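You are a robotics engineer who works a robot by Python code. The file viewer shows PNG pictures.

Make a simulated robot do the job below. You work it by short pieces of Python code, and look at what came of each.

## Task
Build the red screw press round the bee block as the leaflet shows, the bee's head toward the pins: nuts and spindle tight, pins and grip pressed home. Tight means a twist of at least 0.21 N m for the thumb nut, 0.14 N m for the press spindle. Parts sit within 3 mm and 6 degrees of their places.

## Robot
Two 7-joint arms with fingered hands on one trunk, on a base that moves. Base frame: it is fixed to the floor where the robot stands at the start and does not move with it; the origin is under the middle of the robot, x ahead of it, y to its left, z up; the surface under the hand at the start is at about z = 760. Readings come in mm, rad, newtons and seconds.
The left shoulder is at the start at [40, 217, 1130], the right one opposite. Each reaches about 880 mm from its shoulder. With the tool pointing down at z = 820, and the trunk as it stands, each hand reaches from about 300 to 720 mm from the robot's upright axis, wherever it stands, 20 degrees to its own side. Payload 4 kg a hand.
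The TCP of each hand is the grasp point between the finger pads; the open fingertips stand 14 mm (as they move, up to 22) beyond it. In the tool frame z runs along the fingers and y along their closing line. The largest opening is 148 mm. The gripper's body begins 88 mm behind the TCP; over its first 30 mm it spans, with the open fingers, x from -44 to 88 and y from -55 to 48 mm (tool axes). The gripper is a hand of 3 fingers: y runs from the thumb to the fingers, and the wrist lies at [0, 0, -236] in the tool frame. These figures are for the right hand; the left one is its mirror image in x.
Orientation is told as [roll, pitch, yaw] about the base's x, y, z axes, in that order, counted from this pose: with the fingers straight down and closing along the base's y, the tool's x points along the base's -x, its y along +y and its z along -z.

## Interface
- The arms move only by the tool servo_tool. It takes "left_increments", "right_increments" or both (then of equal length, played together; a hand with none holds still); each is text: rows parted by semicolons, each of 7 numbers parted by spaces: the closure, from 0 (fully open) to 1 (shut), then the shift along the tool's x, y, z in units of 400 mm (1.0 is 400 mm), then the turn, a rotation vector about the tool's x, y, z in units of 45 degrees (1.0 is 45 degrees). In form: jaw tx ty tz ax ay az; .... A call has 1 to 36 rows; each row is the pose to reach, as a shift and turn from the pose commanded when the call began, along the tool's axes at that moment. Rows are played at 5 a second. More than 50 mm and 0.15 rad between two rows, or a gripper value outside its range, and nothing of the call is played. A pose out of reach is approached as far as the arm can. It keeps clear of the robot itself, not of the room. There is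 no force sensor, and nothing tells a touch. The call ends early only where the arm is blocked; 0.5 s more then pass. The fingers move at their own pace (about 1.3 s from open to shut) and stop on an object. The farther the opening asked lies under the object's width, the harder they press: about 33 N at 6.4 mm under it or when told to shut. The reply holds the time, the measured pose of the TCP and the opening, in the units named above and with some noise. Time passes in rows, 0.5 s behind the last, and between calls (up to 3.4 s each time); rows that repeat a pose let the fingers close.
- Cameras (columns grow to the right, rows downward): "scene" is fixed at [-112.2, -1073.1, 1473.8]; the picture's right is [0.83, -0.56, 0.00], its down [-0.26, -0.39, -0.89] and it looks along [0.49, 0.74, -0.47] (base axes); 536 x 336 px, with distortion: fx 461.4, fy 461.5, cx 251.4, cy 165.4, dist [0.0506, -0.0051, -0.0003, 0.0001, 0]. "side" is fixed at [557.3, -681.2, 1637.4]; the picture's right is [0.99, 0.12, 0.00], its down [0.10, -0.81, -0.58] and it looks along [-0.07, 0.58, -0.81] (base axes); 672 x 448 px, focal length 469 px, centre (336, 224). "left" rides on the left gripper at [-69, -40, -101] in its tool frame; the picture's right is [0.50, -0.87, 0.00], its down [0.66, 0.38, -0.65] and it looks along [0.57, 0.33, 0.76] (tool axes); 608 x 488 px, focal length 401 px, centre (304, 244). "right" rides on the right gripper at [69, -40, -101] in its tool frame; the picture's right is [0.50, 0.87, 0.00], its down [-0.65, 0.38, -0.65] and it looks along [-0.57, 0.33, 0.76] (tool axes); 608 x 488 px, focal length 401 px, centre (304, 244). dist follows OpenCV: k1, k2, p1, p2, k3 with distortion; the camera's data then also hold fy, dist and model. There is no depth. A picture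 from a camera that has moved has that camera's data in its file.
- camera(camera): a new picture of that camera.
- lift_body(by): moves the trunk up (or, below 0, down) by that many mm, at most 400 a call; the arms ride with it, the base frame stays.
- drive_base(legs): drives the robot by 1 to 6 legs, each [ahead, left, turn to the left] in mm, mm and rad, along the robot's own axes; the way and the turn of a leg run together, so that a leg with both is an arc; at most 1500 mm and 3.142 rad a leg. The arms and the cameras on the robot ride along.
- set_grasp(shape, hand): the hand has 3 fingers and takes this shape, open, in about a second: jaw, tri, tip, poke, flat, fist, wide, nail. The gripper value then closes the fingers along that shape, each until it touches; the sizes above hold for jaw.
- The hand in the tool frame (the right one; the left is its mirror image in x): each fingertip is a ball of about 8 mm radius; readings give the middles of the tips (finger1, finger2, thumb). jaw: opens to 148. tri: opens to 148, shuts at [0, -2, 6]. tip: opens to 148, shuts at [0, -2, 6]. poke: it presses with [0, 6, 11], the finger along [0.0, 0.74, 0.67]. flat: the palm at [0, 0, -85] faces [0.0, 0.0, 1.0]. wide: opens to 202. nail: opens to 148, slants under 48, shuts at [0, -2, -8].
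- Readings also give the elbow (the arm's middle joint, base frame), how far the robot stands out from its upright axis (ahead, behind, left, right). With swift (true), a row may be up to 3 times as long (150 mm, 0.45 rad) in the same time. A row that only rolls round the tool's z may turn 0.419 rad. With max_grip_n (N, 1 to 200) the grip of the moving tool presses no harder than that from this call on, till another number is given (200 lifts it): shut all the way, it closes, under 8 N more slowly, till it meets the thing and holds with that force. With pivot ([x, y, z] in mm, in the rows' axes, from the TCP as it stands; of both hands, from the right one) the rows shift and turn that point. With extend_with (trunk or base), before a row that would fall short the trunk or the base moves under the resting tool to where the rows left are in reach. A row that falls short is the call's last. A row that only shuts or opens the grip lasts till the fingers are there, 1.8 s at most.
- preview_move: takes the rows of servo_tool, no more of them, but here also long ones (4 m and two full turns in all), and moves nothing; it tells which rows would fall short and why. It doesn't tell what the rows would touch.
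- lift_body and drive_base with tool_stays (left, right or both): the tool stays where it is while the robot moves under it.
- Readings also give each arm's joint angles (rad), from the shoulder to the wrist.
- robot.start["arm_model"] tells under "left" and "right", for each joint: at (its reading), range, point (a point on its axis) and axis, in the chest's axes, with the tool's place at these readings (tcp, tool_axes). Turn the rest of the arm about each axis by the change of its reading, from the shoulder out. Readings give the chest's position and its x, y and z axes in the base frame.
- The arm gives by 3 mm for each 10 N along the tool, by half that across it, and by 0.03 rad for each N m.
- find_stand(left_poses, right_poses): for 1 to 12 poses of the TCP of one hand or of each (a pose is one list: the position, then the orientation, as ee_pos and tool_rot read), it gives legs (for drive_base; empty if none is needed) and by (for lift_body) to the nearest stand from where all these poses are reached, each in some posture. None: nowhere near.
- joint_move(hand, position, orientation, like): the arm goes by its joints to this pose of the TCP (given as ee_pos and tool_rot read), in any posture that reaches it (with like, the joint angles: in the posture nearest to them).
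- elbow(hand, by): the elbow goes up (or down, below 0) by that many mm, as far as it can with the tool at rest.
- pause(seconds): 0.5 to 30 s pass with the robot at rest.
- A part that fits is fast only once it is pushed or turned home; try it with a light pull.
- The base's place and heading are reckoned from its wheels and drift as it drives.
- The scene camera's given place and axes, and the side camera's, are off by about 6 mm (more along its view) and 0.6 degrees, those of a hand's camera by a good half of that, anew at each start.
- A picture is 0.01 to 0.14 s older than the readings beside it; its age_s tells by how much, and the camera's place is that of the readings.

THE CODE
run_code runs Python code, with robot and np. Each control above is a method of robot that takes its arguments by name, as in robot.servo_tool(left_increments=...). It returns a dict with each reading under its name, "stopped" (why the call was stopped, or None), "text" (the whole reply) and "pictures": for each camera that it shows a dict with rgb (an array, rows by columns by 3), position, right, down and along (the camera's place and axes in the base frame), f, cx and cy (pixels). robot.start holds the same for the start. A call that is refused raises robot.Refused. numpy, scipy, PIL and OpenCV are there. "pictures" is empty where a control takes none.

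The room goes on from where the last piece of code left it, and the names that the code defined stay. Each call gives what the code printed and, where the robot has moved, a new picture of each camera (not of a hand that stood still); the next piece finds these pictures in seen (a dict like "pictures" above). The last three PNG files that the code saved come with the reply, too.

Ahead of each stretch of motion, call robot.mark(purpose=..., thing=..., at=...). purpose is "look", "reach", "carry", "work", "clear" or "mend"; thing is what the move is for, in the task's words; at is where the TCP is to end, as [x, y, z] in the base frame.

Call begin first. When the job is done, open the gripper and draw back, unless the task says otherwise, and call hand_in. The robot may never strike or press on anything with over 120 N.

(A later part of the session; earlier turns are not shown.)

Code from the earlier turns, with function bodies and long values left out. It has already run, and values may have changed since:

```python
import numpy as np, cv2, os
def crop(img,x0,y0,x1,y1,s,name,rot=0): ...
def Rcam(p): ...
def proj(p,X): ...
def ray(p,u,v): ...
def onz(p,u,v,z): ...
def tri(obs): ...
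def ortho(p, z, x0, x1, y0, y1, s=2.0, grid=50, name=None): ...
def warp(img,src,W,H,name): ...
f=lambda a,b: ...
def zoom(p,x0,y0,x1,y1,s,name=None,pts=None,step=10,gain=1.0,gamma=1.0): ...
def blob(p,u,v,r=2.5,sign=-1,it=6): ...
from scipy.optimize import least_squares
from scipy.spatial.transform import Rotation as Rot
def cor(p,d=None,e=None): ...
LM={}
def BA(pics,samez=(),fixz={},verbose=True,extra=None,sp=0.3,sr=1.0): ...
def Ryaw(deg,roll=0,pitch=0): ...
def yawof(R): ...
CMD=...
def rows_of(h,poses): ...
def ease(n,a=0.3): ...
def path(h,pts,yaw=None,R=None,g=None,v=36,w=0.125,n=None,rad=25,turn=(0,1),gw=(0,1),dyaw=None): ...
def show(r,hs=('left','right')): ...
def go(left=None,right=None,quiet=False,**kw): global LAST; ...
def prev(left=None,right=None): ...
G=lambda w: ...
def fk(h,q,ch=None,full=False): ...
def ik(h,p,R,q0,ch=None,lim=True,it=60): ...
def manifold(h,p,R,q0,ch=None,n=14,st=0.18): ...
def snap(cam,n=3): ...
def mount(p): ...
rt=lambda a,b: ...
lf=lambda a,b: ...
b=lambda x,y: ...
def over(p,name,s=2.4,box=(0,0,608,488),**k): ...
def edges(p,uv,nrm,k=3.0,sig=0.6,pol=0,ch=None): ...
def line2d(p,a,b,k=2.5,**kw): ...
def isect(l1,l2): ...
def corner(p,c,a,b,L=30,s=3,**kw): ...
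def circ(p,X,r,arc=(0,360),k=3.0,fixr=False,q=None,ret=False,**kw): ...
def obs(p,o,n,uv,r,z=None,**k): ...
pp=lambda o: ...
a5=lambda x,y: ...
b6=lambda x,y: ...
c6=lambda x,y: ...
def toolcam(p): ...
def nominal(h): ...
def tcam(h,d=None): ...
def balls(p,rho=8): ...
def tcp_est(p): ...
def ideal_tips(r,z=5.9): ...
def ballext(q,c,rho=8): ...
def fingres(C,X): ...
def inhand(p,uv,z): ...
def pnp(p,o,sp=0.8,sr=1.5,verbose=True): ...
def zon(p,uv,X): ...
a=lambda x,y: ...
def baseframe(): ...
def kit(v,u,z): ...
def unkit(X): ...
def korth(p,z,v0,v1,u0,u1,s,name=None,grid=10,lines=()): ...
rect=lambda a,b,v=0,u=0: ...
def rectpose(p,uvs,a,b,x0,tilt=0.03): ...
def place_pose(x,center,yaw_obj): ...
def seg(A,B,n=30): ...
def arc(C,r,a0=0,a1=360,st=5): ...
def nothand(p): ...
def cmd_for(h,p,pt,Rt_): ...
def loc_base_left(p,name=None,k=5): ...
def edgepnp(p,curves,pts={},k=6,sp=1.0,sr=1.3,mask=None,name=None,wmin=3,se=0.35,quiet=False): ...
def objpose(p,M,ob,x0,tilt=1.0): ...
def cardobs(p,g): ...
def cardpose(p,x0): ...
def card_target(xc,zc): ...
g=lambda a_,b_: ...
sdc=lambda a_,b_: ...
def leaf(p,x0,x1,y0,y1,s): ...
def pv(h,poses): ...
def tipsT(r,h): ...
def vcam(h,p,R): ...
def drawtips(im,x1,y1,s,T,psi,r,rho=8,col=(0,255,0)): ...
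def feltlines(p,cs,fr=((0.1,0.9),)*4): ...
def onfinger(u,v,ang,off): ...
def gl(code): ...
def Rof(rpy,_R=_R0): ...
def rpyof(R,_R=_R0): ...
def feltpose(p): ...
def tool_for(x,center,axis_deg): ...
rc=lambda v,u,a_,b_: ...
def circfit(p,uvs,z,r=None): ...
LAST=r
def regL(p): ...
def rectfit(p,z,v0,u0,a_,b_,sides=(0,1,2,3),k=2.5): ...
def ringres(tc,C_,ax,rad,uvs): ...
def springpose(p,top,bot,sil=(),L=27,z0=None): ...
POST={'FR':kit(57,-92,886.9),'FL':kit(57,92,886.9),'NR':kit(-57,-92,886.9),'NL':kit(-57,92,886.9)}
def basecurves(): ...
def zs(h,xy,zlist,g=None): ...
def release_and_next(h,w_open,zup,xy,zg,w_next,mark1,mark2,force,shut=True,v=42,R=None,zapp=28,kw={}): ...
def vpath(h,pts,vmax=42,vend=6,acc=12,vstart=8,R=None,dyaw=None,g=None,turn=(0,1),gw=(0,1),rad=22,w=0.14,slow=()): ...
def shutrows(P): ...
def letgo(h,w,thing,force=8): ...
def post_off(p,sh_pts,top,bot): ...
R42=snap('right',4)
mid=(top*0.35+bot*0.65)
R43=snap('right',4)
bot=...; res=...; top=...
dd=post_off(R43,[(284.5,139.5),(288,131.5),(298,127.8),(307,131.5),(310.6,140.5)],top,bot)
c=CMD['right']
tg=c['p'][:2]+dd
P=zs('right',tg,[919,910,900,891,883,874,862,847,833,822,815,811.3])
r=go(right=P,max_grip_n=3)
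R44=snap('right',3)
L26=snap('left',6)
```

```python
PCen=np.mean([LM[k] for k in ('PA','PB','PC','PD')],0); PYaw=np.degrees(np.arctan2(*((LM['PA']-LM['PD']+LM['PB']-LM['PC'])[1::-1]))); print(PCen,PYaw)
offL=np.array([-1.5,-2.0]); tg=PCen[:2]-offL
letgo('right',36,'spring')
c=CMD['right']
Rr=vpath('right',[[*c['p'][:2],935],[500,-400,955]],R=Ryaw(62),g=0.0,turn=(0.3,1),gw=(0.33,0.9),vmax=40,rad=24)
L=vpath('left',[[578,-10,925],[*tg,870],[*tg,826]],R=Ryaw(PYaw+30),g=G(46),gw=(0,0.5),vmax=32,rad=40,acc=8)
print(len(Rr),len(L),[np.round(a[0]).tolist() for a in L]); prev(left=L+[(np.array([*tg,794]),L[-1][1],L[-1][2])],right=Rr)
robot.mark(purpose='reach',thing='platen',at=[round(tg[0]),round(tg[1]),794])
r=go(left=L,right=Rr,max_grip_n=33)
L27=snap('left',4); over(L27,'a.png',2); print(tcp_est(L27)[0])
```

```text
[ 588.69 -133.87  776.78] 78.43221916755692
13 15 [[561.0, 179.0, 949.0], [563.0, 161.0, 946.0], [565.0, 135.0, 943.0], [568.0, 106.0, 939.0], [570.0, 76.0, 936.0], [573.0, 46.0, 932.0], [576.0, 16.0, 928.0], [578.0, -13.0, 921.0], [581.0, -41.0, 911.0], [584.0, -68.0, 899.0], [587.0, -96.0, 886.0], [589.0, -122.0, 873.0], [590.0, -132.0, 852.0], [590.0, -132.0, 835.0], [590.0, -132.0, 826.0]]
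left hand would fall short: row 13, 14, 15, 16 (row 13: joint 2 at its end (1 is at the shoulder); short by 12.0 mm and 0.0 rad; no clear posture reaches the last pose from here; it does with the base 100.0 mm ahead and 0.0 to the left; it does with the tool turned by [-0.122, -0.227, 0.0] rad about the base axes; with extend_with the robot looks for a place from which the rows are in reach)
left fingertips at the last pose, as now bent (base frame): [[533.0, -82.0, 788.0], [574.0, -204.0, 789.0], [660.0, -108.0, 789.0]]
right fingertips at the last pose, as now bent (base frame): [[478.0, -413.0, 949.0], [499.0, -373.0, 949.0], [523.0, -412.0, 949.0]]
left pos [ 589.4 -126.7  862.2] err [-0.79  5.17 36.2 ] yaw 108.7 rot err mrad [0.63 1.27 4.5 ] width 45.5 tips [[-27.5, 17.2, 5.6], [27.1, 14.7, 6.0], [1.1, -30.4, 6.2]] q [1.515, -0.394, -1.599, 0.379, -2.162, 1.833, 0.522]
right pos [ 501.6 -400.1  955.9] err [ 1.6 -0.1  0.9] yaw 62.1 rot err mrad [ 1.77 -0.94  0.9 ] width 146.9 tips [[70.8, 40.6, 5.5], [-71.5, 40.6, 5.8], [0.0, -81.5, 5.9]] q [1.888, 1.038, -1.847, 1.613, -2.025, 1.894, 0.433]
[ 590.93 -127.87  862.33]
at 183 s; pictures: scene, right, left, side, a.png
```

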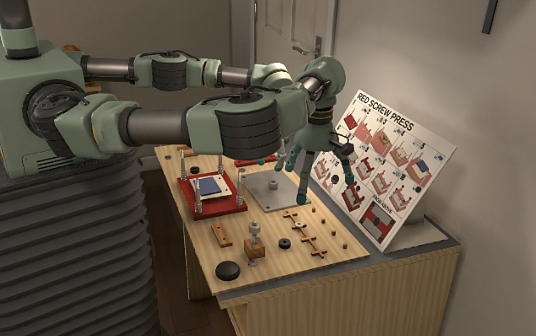

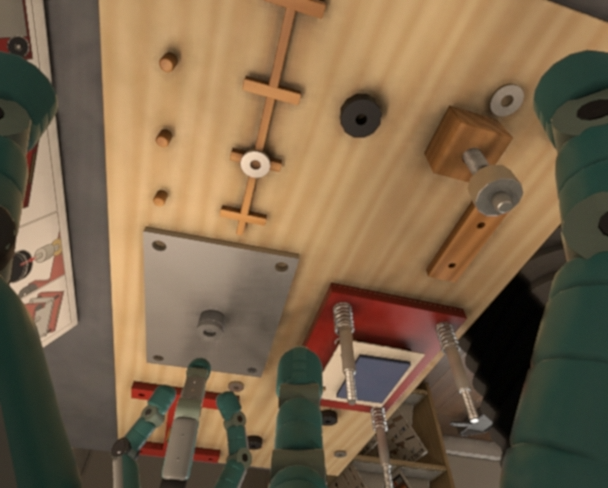

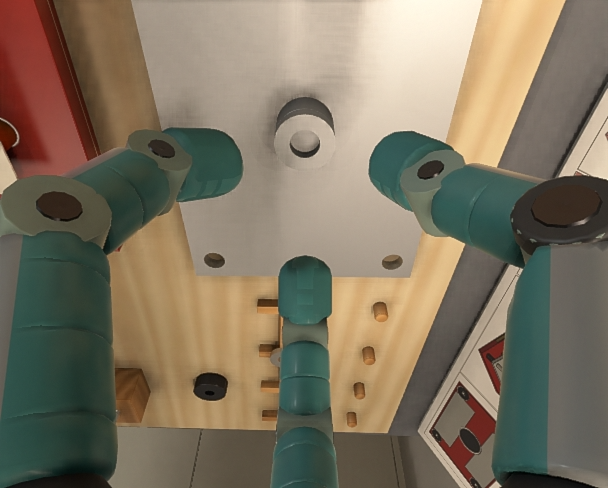

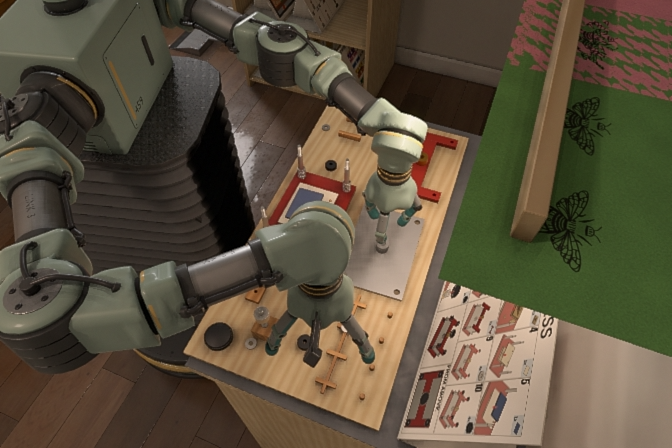

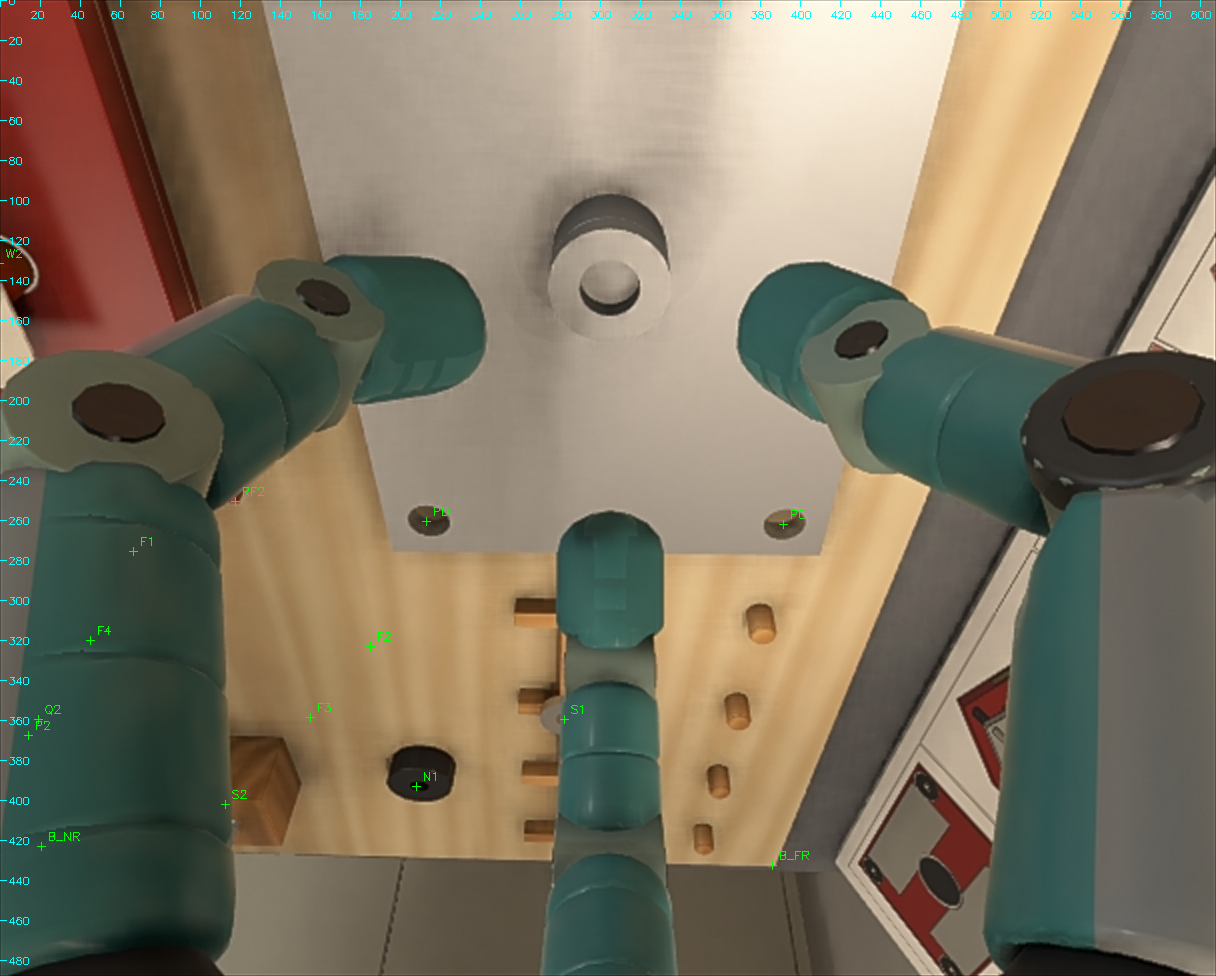

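```python
print(r['text'][-900:]); print(r['stopped'])
g_=CMD['left']['g']
for row in (f'{g_} 0 0 0 0 0 0',):
    print(robot.preview_move(left_increments=row)['text'])
print(robot.preview_move(right_increments='0 0 0 0 0 0 0')['text'])
print([k for k in r.keys()])
```

```text
5, -0.394, -1.599, 0.379, -2.162, 1.833, 0.522]
left_elbow: [365.1, 45.9, 1116.2]
left hand out of reach, approached as far as the arm can: row 13 (row 13: joint 2 at its end (1 is at the shoulder); short by 12.0 mm and 0.0 rad)
right_ee_pos: [501.6, -400.1, 955.9]
right_tool_rot: [0.0, -0.002, 1.083]
right_grip_width: 146.9
right_shape: tri
right_fingertips: [[70.8, 40.6, 5.5], [-71.5, 40.6, 5.8], [0.0, -81.5, 5.9]]
right_joint angles: [1.888, 1.038, -1.847, 1.613, -2.025, 1.894, 0.433]
right_elbow: [239.8, -517.9, 1189.2]
left joints allow a turn about the tool's z of: [3.491, -2.443]
right joints allow a turn about the tool's z of: [2.967, -3.491]
trunk travel left (down, up): [-305.0, 201.0]
robot x, y, heading: [-1.6, -2.5, 0.006]
stands out: [661.0, 276.0, 286.0, 592.0]
chest position: [4.8, -2.7, 1134.5]
chest axes: [[1.0, 0.0, -0.0048], [0.0, 1.0, 0.0026], [0.0048, -0.0026, 1.0]]
None
every row is in reach
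left fingertips at the last pose, as now bent (base frame): [[563.0, -105.0, 858.0], [581.0, -156.0, 858.0], [616.0, -116.0, 858.0]]
every row is in reach
right fingertips at the last pose, as now bent (base frame): [[430.0, -443.0, 949.0], [497.0, -318.0, 949.0], [572.0, -438.0, 949.0]]
['stopped', 'text', 'clock', 'left_ee_pos', 'left_tool_rot', 'left_grip_width', 'left_shape', 'left_fingertips', 'left_joint angles', 'left_elbow', 'left hand out of reach, approached as far as the arm can', 'right_ee_pos', 'right_tool_rot', 'right_grip_width', 'right_shape', 'right_fingertips', 'right_joint angles', 'right_elbow', "left joints allow a turn about the tool's z of", "right joints allow a turn about the tool's z of", 'trunk travel left (down, up)', 'robot x, y, heading', 'stands out', 'chest position', 'chest axes', 'pictures']
at 183 s; pictures: scene, side
```

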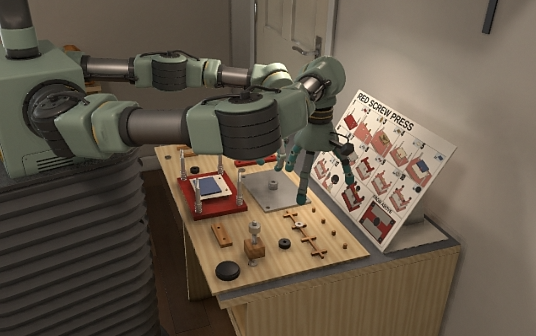

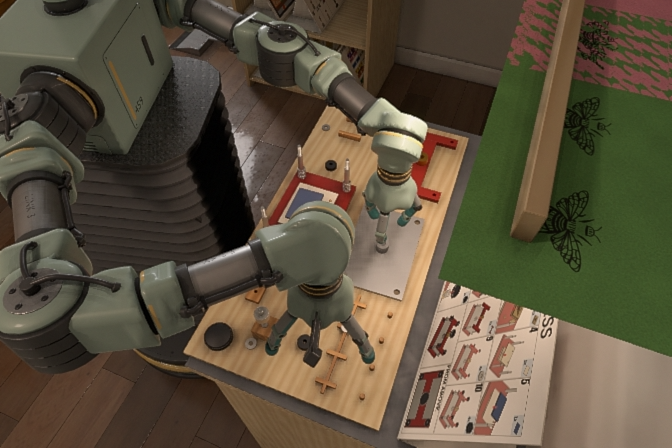

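```python
import re,json
def resync(h,n=24):
    rng=np.random.default_rng(0); D=[]
    for i in range(n):
        sh=rng.uniform(-25,25,3)*[1,1,0]+[0,0,-rng.uniform(0,120)]; a_=rng.uniform(-np.pi,np.pi)*0.6
        tx=robot.preview_move(**{h+'_increments':'%f %f %f %f 0 0 %f'%(CMD[h]['g'],*(sh/400),a_/(np.pi/4))})['text']
        m=re.search(h+r' fingertips at the last pose.*?: (\[\[.*?\]\])',tx); D.append((sh,a_,np.array(json.loads(m.group(1)))))
    tips0=np.array(LAST[h+'_fingertips'])
    def f(x):
        Rm=Rot.from_rotvec(x[3:6]).as_matrix()@CMD[h]['R']; tp=tips0+x[6:].reshape(3,3)
        return np.r_[np.concatenate([(x[:3]+(Rm@sh)+(tp@Rot.from_euler('z',a_).as_matrix().T)@Rm.T-F).ravel() for sh,a_,F in D])/0.3,x[6:]/0.7]
    s_=least_squares(f,np.r_[LAST[h+'_ee_pos'],np.zeros(12)]); return s_.x[:3],s_.x[3:6],np.std(s_.fun)
print('right',resync('right'),CMD['right']['p'])
pl,rl,e_=resync('left'); print('left',pl,rl,e_)
```

```text
right (array([ 499.86, -399.87,  954.86]), array([ 0., -0.,  0.]), np.float64(0.8753053131570142)) [ 500. -400.  955.]
left [ 587.08 -125.8   863.56] [-0.   -0.    0.01] 0.964363683808413
at 183 s; pictures: scene, side
```

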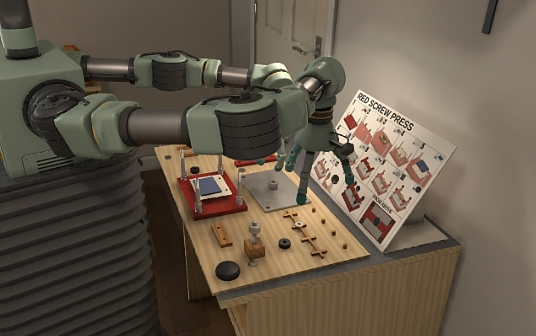

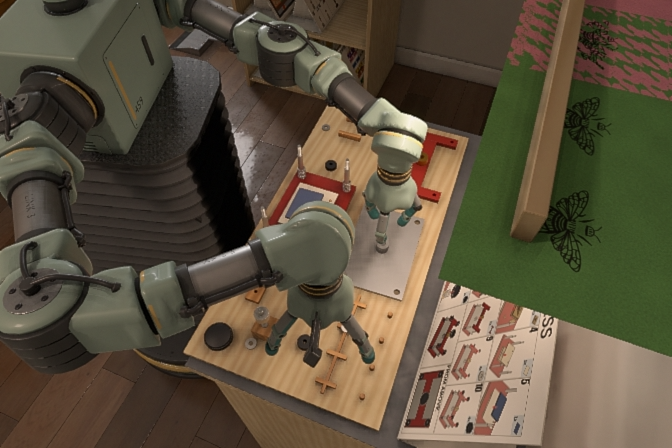

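```python
print(rl*1000)
CMD['left']['p']=pl.copy(); CMD['left']['R']=Rot.from_rotvec(rl).as_matrix()@CMD['left']['R']
_go0=go
def go(left=None,right=None,quiet=False,check=True,**kw):
    d={h:list(p) for h,p in (('left',left),('right',right)) if p is not None}
    if check and max(len(p) for p in d.values())<=36:
        n=max(len(p) for p in d.values())
        tx=robot.preview_move(**{h+'_increments':rows_of(h,p+[p[-1]]*(n-len(p))) for h,p in d.items()})['text']
        if 'fall short' in tx: raise RuntimeError('not sent: '+tx)
    r=_go0(left=left,right=right,quiet=quiet,**kw)
    if 'out of reach' in r['text']: print('FELL SHORT',r['text'])
    return r
YCen=np.mean([LM[k] for k in ('YA','YB','YC','YD')],0); YYaw=np.degrees(np.arctan2(*((LM['YA']-LM['YD']+LM['YB']-LM['YC'])[1::-1]))); print(YCen,YYaw)
ty=YCen[:2]-offL
L=vpath('left',[[590,-100,930],[*ty,930],[*ty,794]],R=Ryaw(YYaw+30),vmax=44)
pv('left',L)
L=vpath('left',[[590,-100,930],[*ty,930],[*ty,794],[*ty,930],[419,-61,930],[419,-61,880]],R=Ryaw(YYaw+30),vmax=48,acc=30,vstart=30,vend=30)
pv('left',L)
tg=PCen[:2]-np.array([0.5,-1.0])
Rr=vpath('right',[[*tg,900],[*tg,794],[*tg,930],[417,-62,930],[417,-62,830]],R=Ryaw(PYaw-30),vmax=48,acc=30,vstart=30,vend=30)
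pv('right',Rr)
```

```text
[-2.11 -4.7   6.84]
[666.61 128.25 780.79] 76.11648546390715
every row is in reach
left fingertips at the last pose, as now bent (base frame): [[646.0, 151.0, 788.0], [662.0, 100.0, 788.0], [699.0, 138.0, 788.0]]

every row is in reach
left fingertips at the last pose, as now bent (base frame): [[396.0, -39.0, 874.0], [412.0, -91.0, 874.0], [449.0, -52.0, 874.0]]

right hand would fall short: row 5, 6, 7, 8, 9, 10, 11, 12, 13, 14, 15, 16, 17 (row 5: the arm would meet the other arm; short by 14.0 mm and 0.0 rad; another posture of the arm reaches the last pose; with extend_with the robot looks for a place from which the rows are in reach)
right fingertips at the last pose, as now bent (base frame): [[339.0, -88.0, 824.0], [433.0, 18.0, 824.0], [478.0, -116.0, 824.0]]
at 183 s; pictures: scene, side
```

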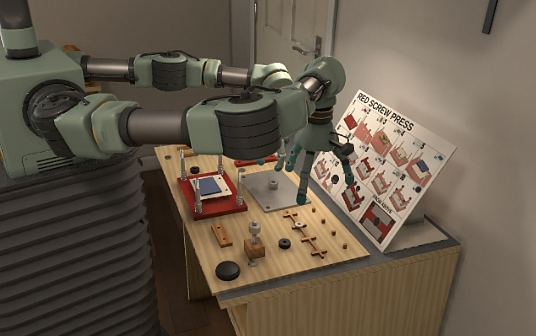

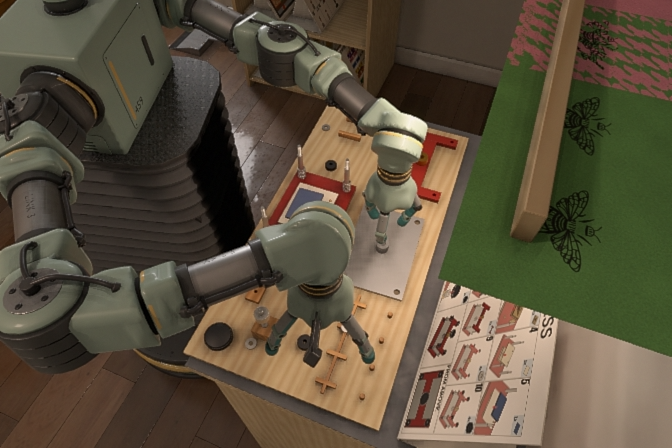

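```python
ty=YCen[:2]-np.array([0.0,-2.0])
L=vpath('left',[[600,-85,885],[*ty,875],[*ty,826]],R=Ryaw(YYaw+30),g=G(48),vmax=40,rad=35)
Rr=vpath('right',[[*tg,880],[*tg,826]],R=Ryaw(PYaw-30),g=G(46),gw=(0,0.7),turn=(0,0.8),vmax=32,rad=40,acc=8)
print(len(L),len(Rr))
robot.mark(purpose='reach',thing='platen',at=[round(tg[0]),round(tg[1]),794])
r=go(left=L,right=Rr,max_grip_n=33)
L28=snap('left',4); R45=snap('right',4); over(L28,'a.png',2); over(R45,'b.png',2); print(tcp_est(L28)[0],tcp_est(R45)[0])
```

```text
11 13
left pos [668.1 128.7 825.8] err [ 1.49 -1.55 -0.2 ] yaw 106.1 rot err mrad [ 2.88  0.83 -1.08] width 47.4 tips [[-27.5, 17.2, 5.6], [27.8, 15.6, 5.4], [0.9, -31.3, 6.5]] q [1.466, 0.124, -1.599, 0.613, -2.143, 1.758, 0.23]
right pos [ 588.8 -131.4  825.5] err [ 0.61  1.47 -0.5 ] yaw 48.2 rot err mrad [ 1.16  4.32 -3.31] width 46.3 tips [[27.5, 16.0, 6.5], [-27.2, 14.5, 6.7], [-0.1, -31.8, 5.9]] q [1.527, 0.384, -1.73, 1.279, -2.063, 1.665, 1.122]
[667.59 128.   824.85] [ 589.18 -132.77  825.6 ]
at 187 s; pictures: scene, right, left, side, a.png, b.png
```

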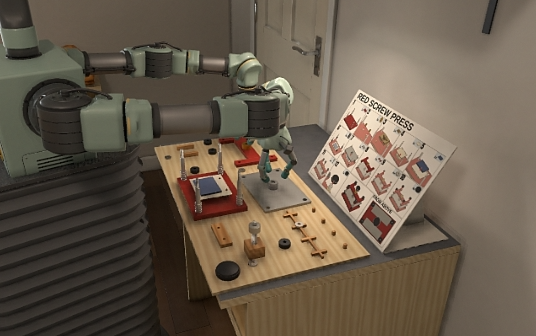

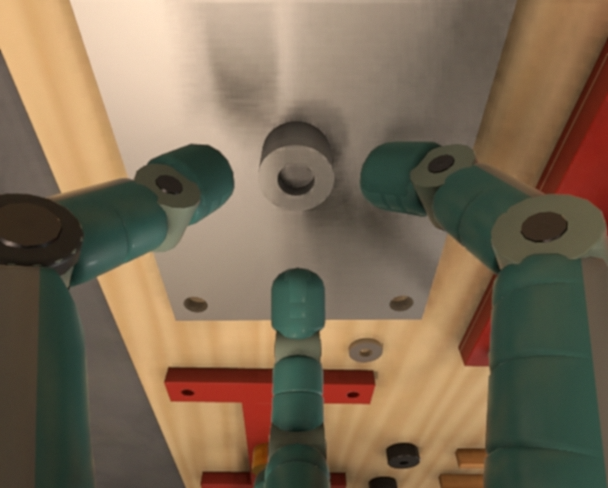

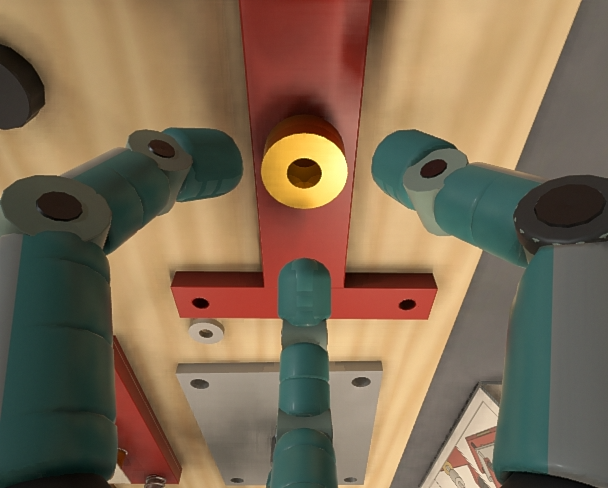

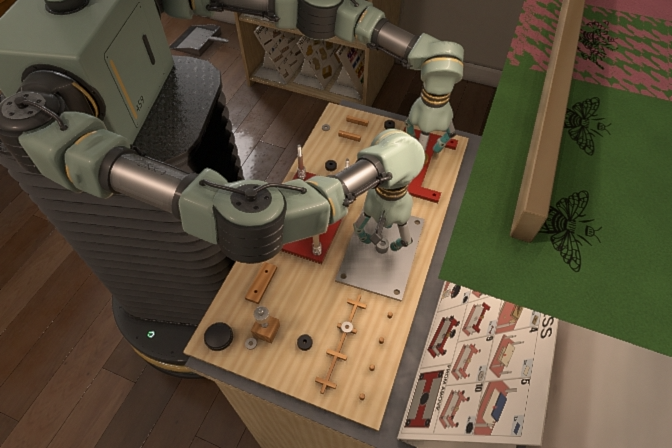

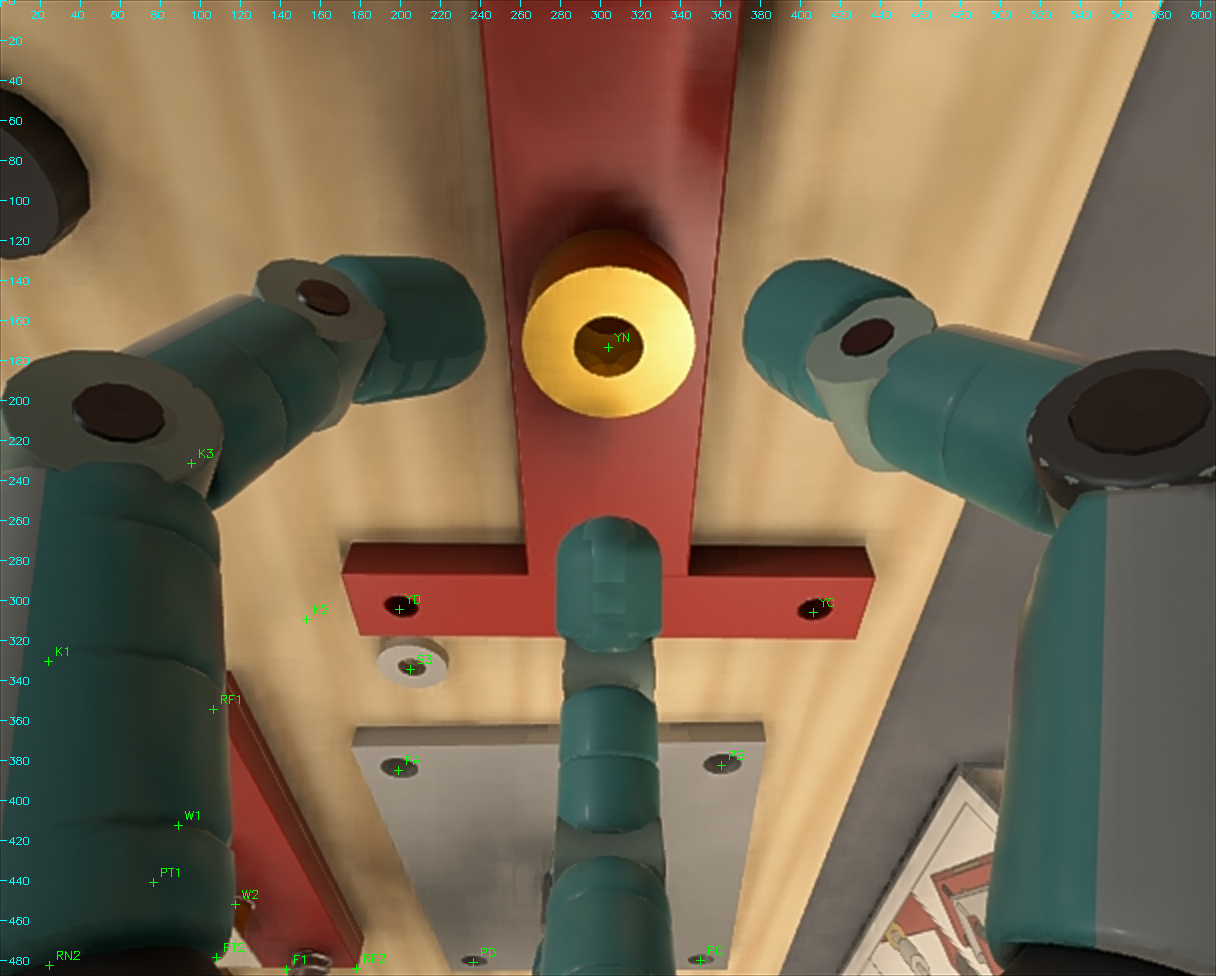

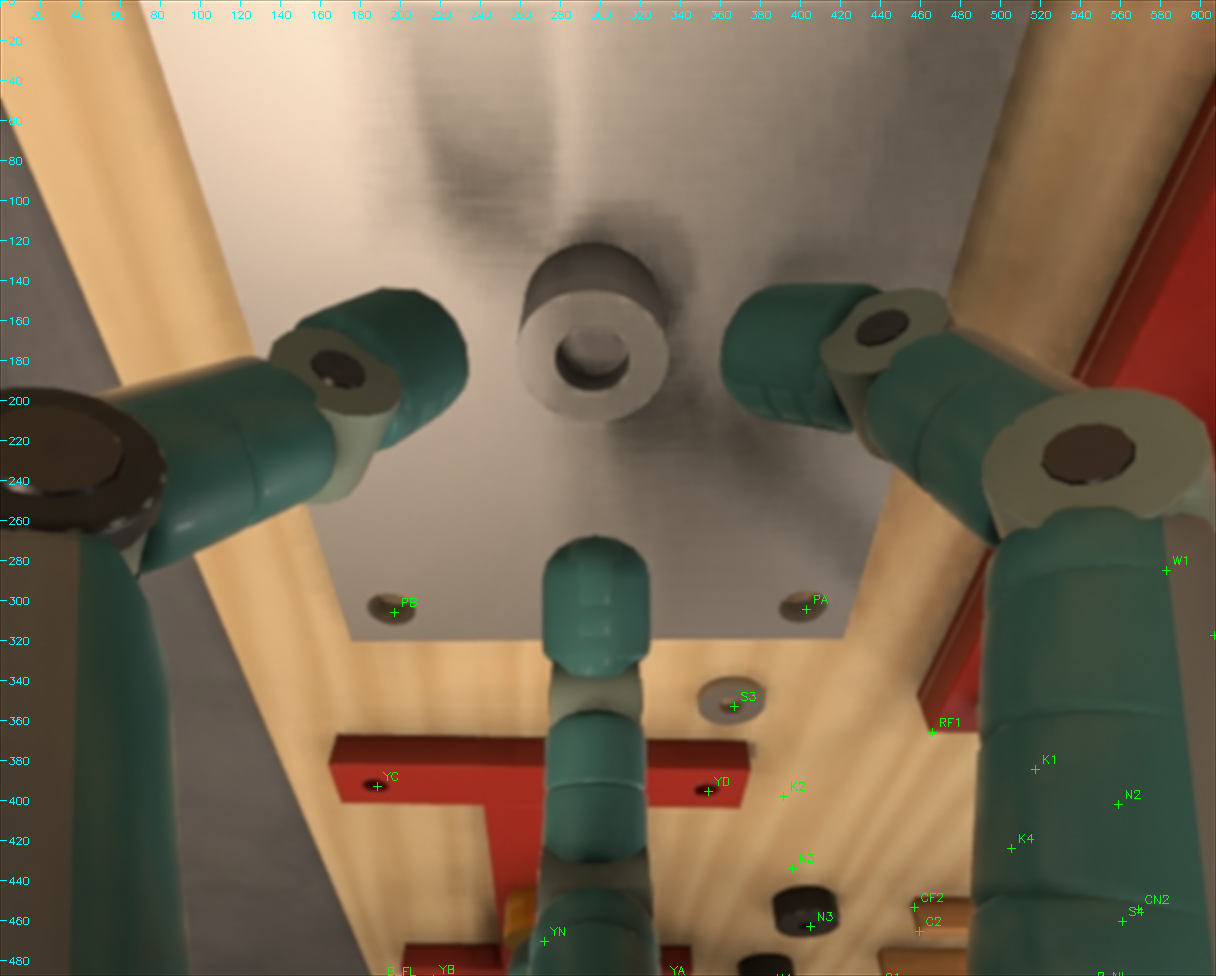

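```python
o={}
for n,uv,r_ in (('PB',(195.5,304),6.55),('PA',(401,303),6.55)): obs(R45,o,n,uv,r_)
o['YC']=blob(R45,187,392.5,6); o['YD']=blob(R45,353,394.5,6)
pnp(R45,o); Cb,rb,_,e_=circ(R45,onz(cor(R45),296,178,797),6.2,arc=(100,260)); Cb2,rb2,_,_=circ(R45,Cb,13,arc=(-60,60)); print(Cb,rb,Cb2,rb2)
tR,RtR=tcp_est(R45); print(tR,yawof(RtR),rpyof(RtR))
o={}
for n,uv,r_ in (('YD',(200.5,303),4.65),('YC',(407,304),4.65),('PA',(199.5,383.5),6.55),('PB',(361,381.5),6.55),('YN',(304,173),6)): obs(L28,o,n,uv,r_)
pnp(L28,o); tL,RtL=tcp_est(L28); print(tL,yawof(RtL),rpyof(RtL)); Cy,ry,_,_=circ(L28,LM['YN'],15); print(Cy,ry)
```

```text
PB [663.28 -56.57 776.78] 6.43 0.06
PA [552.09 -33.85 776.74] 6.45 0.07
e [ 0.69  0.72 -0.27 -0.3  -0.76  0.23] {'PB': [-0.2, 0.4], 'PA': [0.2, 0.0], 'YC': [0.0, -0.4], 'YD': [0.1, -0.1]}
[ 588.46 -134.4   797.  ] 6.75 [ 588.54 -134.24  797.  ] 14.11
[ 588.48 -132.27  826.26] 48.37311841911086 [0.   0.   0.84]
YD [590.11  53.52 780.78] 4.48 0.16
YC [700.44  26.46 780.79] 4.53 0.08
PA [552.22 -31.26 776.74] 6.57 0.07
PB [663.6  -54.1  776.78] 6.57 0.06
YN [667.   128.73 795.93] 6.47 0.07
e [ 0.01  0.15 -0.61  1.19  1.26 -0.56] {'YD': [-0.1, 0.4], 'YC': [-0.6, 0.6], 'PA': [0.2, 0.1], 'PB': [-0.1, -0.2], 'YN': [0.3, -0.6]}
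[667.48 128.2  825.5 ] 106.0278779256557 [ 0.   -0.    1.85]
[666.81 128.53 795.93] 16.15
at 187 s; pictures: none, as the robot has not moved
```

```python
tgR=CMD['right']['p'][:2]+[0.1,-1.8]; tgL=CMD['left']['p'][:2]+[-0.6,0.3]
Rr=shutrows(zs('right',tgR,[818,806,798,795])); L=shutrows(zs('left',tgL,[819,808,800,797]))
r=go(left=L,right=Rr,max_grip_n=33); print(tipsT(r,'right'),tipsT(r,'left'))
L29=snap('left',4); R46=snap('right',4); over(L29,'a.png',2); over(R46,'b.png',2); print(tcp_est(L29)[0],tcp_est(R46)[0])
```

```text
left pos [667.8 130.1 795.8] err [ 1.79 -0.45 -1.2 ] yaw 106.1 rot err mrad [ 3.01  3.99 -0.08] width 26.8 tips [[-16.7, 9.8, 4.5], [17.8, 11.9, 5.1], [-0.3, -19.4, 4.7]] q [1.419, 0.105, -1.595, 0.562, -2.142, 1.703, 0.223]
right pos [ 588.2 -134.5  793.5] err [-0.09  0.17 -1.5 ] yaw 48.2 rot err mrad [ 2.49  5.81 -3.31] width 24.1 tips [[15.7, 9.9, 6.8], [-15.6, 8.8, 5.4], [-0.4, -17.3, 5.0]] q [1.471, 0.379, -1.733, 1.25, -2.079, 1.614, 1.127]
(array([18.6, 17.9, 17.3]), array([ 32., 151., -91.]), array([6.8, 5.4, 5. ])) (array([19.4, 21.4, 19.4]), array([150.,  34., -91.]), array([4.5, 5.1, 4.7]))
[666.63 128.91 794.85] [ 589.75 -134.92  794.64]
at 191 s; pictures: scene, right, left, side, a.png, b.png
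```

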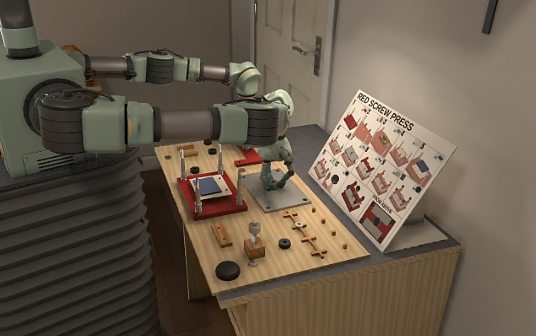

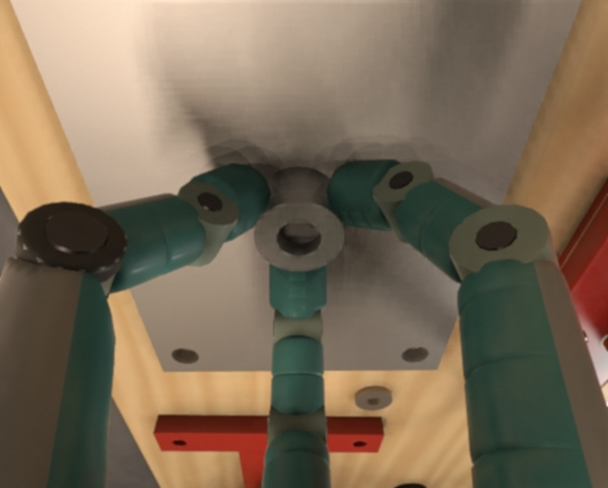

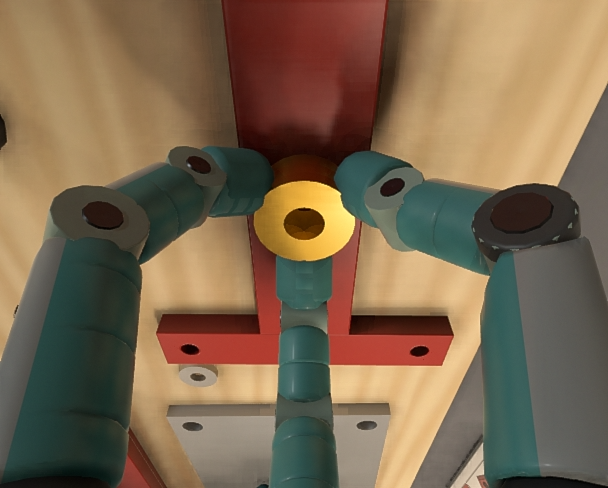

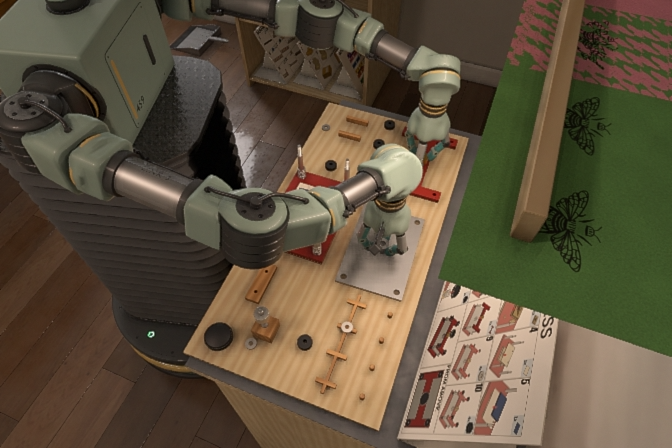

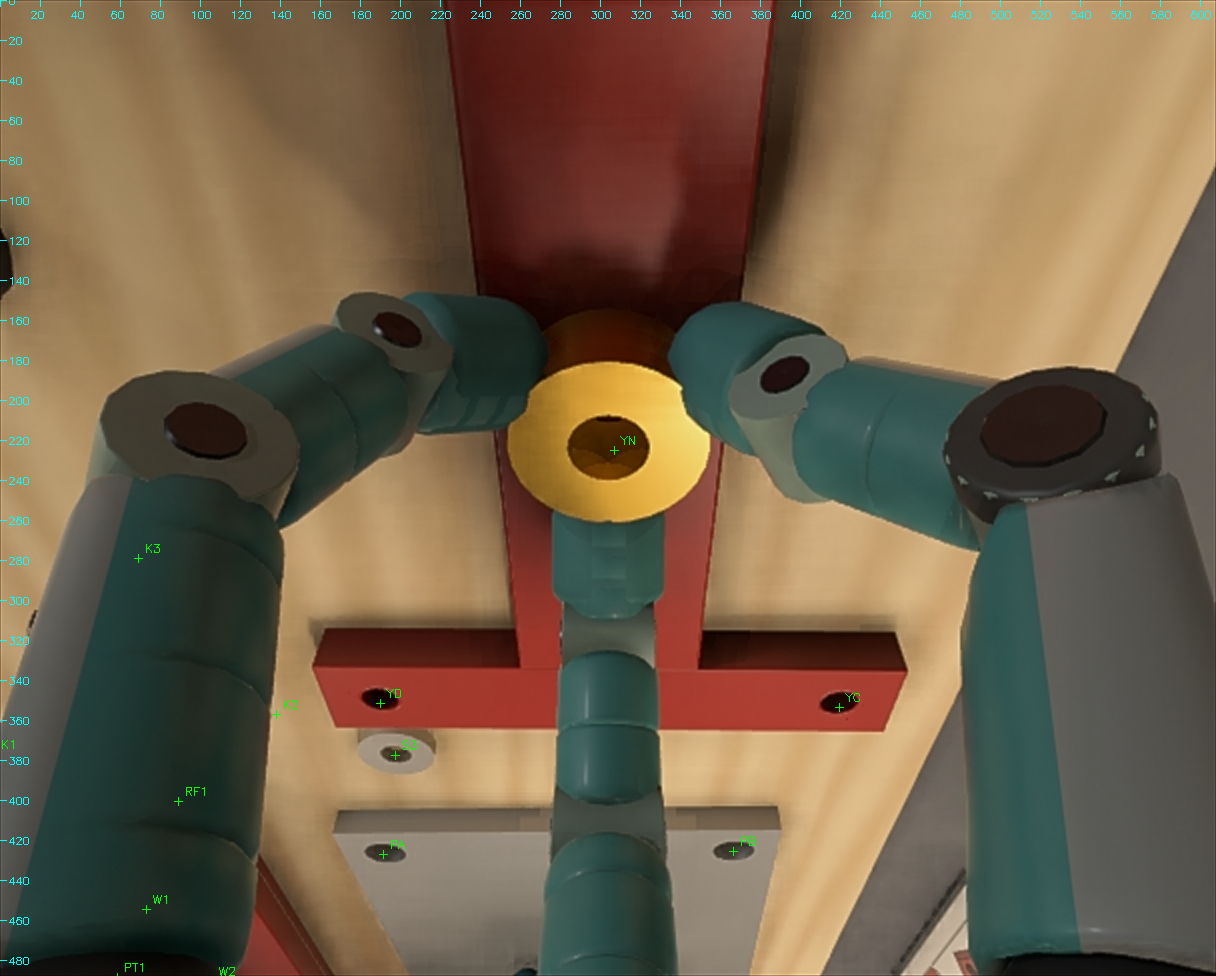

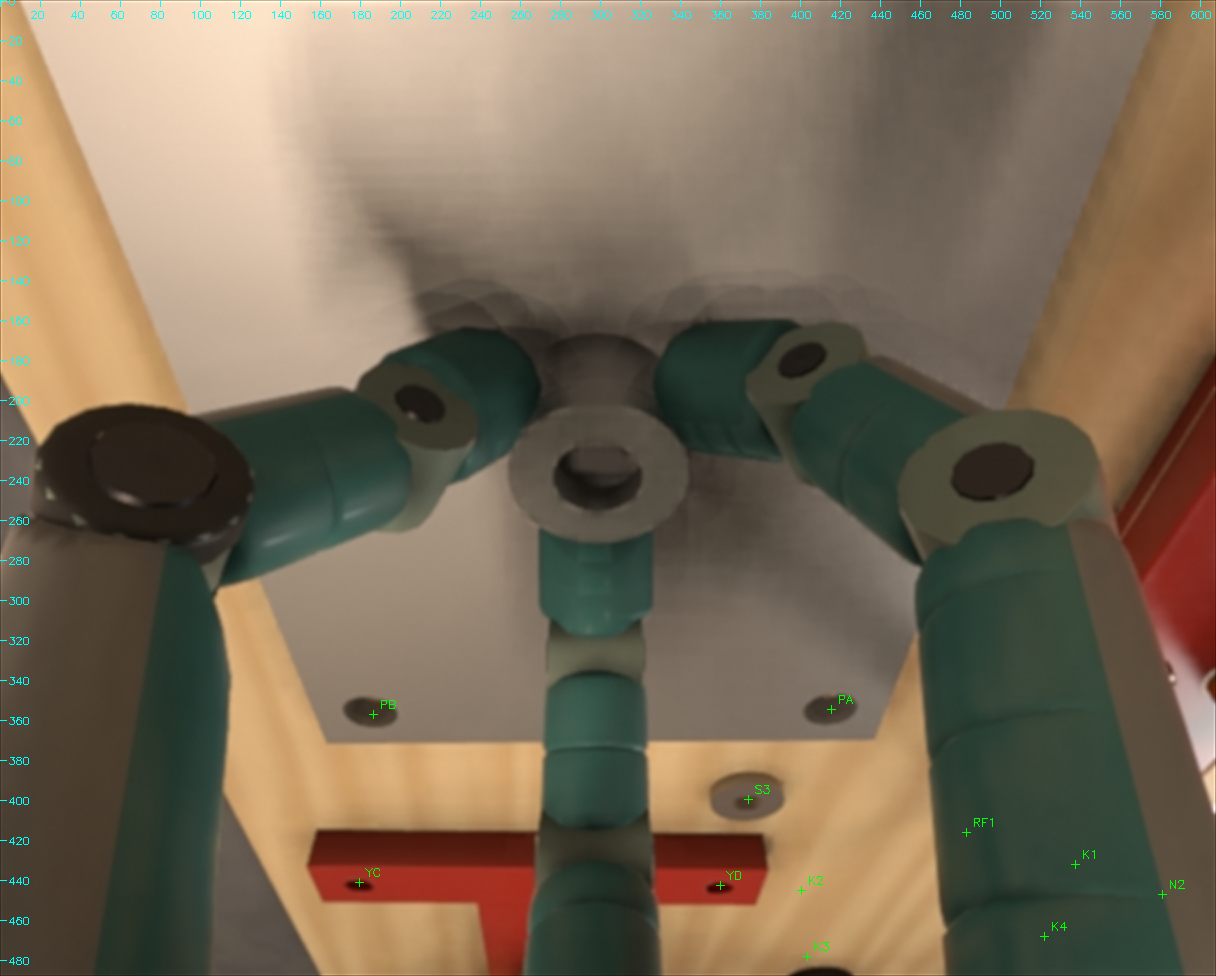

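```python
def objedge(p,curves,x0,k=4,name=None,wmin=2.5,se=0.3,pol=None,prior=None):
    """pose (tool frame) of a part from its edges; x=[t, zyx angles]"""
    tc=tcam(p['cam']); x=np.array(x0,float); X=np.vstack([c_[0] for c_ in curves]); Tn=np.vstack([c_[1] for c_ in curves]); gi=np.concatenate([[i]*len(c_[0]) for i,c_ in enumerate(curves)])
    W_=lambda x,Y:Rot.from_euler('zyx',x[3:]).apply(Y)+x[:3]; mask=nothand(p)
    for it,kk in enumerate((k,k*0.7,2.2,1.8)):
        uv=proj(tc,W_(x,X)); t_=proj(tc,W_(x,X+Tn*0.01))-uv; t_/=np.linalg.norm(t_,axis=1)[:,None]; N=np.c_[t_[:,1],-t_[:,0]]
        E_,w=edges(p,uv,N,kk); m=(w>wmin)&mask(uv)&(uv[:,0]>3)&(uv[:,0]<605)&(uv[:,1]>3)&(uv[:,1]<485)
        cnt=np.bincount(gi[m],minlength=len(curves))[gi[m]]; Wt=np.sqrt(np.minimum(1,4/cnt))/se
        for j in range(4):
            r0=((proj(tc,W_(x,X[m]))-E_[m])*N[m]).sum(1); rw=1/np.sqrt(1+(r0/(2.0 if it==0 else 0.7))**2)
            s_=least_squares(lambda y:np.r_[((proj(tc,W_(y,X[m]))-E_[m])*N[m]).sum(1)*Wt*rw,(y-np.array(x0))/(np.array([5,5,5,.1,.1,.1]) if prior is None else prior)],x); x=s_.x
    res=((proj(tc,W_(x,X))-E_)*N).sum(1); cov=np.linalg.inv(s_.jac.T@s_.jac)
    print('pose',x[:3],np.degrees(x[3:]),'sd',np.sqrt(np.diag(cov))*[1,1,1,57,57,57],[(i,int((m&(gi==i)).sum()),round(float(np.median(res[m&(gi==i)])),2)) for i in range(len(curves)) if (m&(gi==i)).any()])
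    if name: zoom(p,0,0,608,488,2.2,name,proj(tc,W_(x,X[m])),step=20)
    return x
# object frame: x along the long axis, away from the camera; z down; origin on the top face
PLAT=[seg([110,-70,0],[110,-20,0]),seg([110,20,0],[110,70,0]),seg([-70,75,0],[-25,75,0]),seg([-70,-75,0],[-25,-75,0]),seg([60,75,0],[105,75,0]),seg([60,-75,0],[105,-75,0]),
      arc([92,57,0],6.55,0,360,10),arc([92,-57,0],6.55,0,360,10),arc([0,0,-20],6.75,-100,100,8),arc([0,0,-20],14,120,240,6)]
xp=objedge(R46,PLAT,[0.5,0,18,np.radians(150),0,0],name='a.png')
tR,RtR=tcp_est(R46); Ro=RtR@Rot.from_euler('zyx',xp[3:]).as_matrix(); print(tR+RtR@xp[:3],Ro[:,2],np.degrees(np.arctan2(Ro[1,0],Ro[0,0])))
```

```text
pose [-0.63  1.41 20.09] [149.18   0.44   0.05] sd [0.07 0.06 0.05 0.03 0.04 0.05] [(0, 30, 0.18), (1, 30, 0.2), (2, 18, -0.1), (3, 21, 0.06), (4, 30, -0.13), (5, 10, -0.17), (6, 7, -0.58), (7, 8, -0.25), (8, 25, -1.0), (9, 12, -0.74)]
[ 588.97 -133.48  774.55] [-0.01 -0.   -1.  ] 79.24646534100029
at 191 s; pictures: a.png
```

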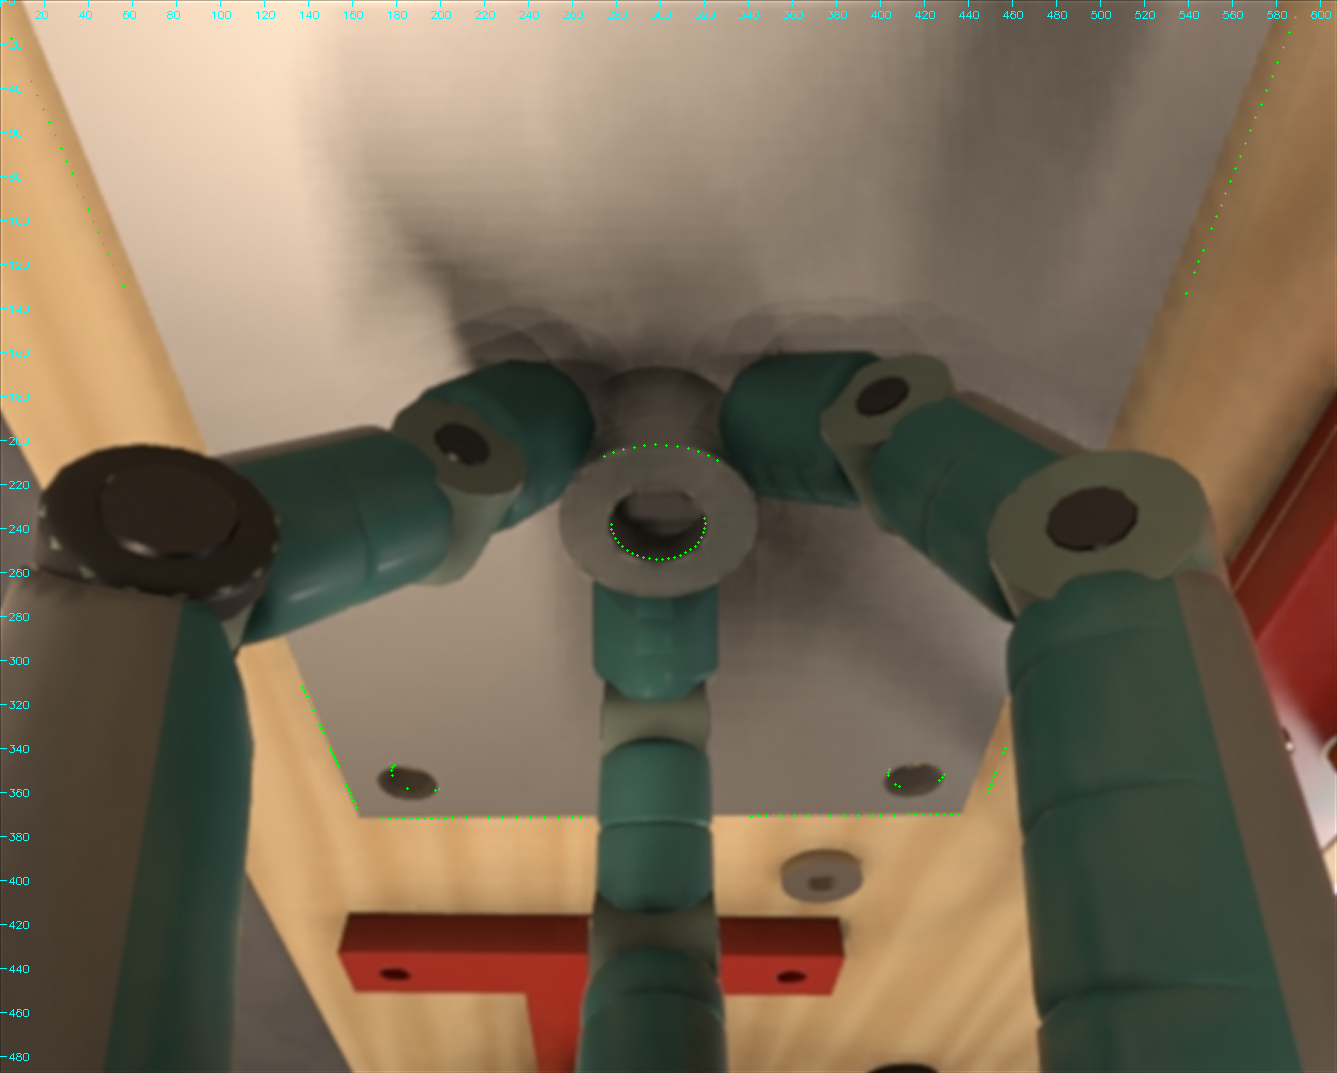

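```python
def toobj(X,C_,yaw): d_=(np.asarray(X)-C_)[:2]; a_=np.radians(yaw); return np.round([d_[0]*np.cos(a_)+d_[1]*np.sin(a_),-d_[0]*np.sin(a_)+d_[1]*np.cos(a_)],2)
q=cor(R45)
for a_,b_ in (((180,320),(265,320)),((330,319.5),(418,319)),((72,5),(122,160)),((515,5),(476,145)),((156,260),(173,315)),((440,255),(423,314))):
    l=line2d(R45,a_,b_); print([toobj(onz(q,*u,776.78),PCen,PYaw).tolist() for u in l])
q=cor(L28); print('yoke')
for a_,b_ in (((184,317.5),(275,318)),((335,318.5),(425,319)),((175,287),(260,287.5)),((348,287.8),(433,288.3)),((171.5,289),(179,315)),((437,291),(429,317)),((241,10),(263,280)),((369,10),(345,280))):
    l=line2d(L28,a_,b_); print([toobj(onz(q,*u,780.79),YCen,YYaw).tolist() for u in l])
for k_ in ('PA','PB','PC','PD'): print(k_,toobj(LM[k_],PCen,PYaw))
for k_ in ('YA','YB','YC','YD'): print(k_,toobj(LM[k_],YCen,YYaw))
for k_ in ('TFL','TFR','TNL','TNR'): print(k_,unkit(LM[k_]))
```

```text
[[105.74, -68.51], [105.64, -19.52]]
[[105.45, 17.95], [105.69, 68.77]]
[[-53.02, -70.84], [2.02, -70.94]]
[[-52.67, 70.92], [-4.23, 70.96]]
[[57.9, -70.99], [100.26, -70.94]]
[[55.44, 70.81], [100.78, 70.95]]
yoke
[[-104.23, 68.58], [-104.3, 16.38]]
[[-104.17, -18.01], [-104.32, -69.54]]
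[[-78.62, 68.44], [-78.48, 23.21]]
[[-78.43, -23.51], [-78.45, -68.58]]
[[-80.24, 70.93], [-101.81, 70.91]]
[[-80.14, -71.26], [-101.77, -71.15]]
[[51.14, 20.93], [-72.62, 20.93]]
[[51.34, -21.03], [-72.16, -21.25]]
PA [91.73 57.11]
PB [ 92.09 -57.11]
PC [-91.72 -57.03]
PD [-92.11  57.03]
YA [91.87 56.93]
YB [ 92.09 -56.93]
YC [-92.   -57.03]
YD [-91.95  57.03]
TFL [57.04 91.44]
TFR [ 57.13 -91.92]
TNL [-57.11  91.92]
TNR [-56.91 -92.02]
at 191 s; pictures: none, as the robot has not moved
```

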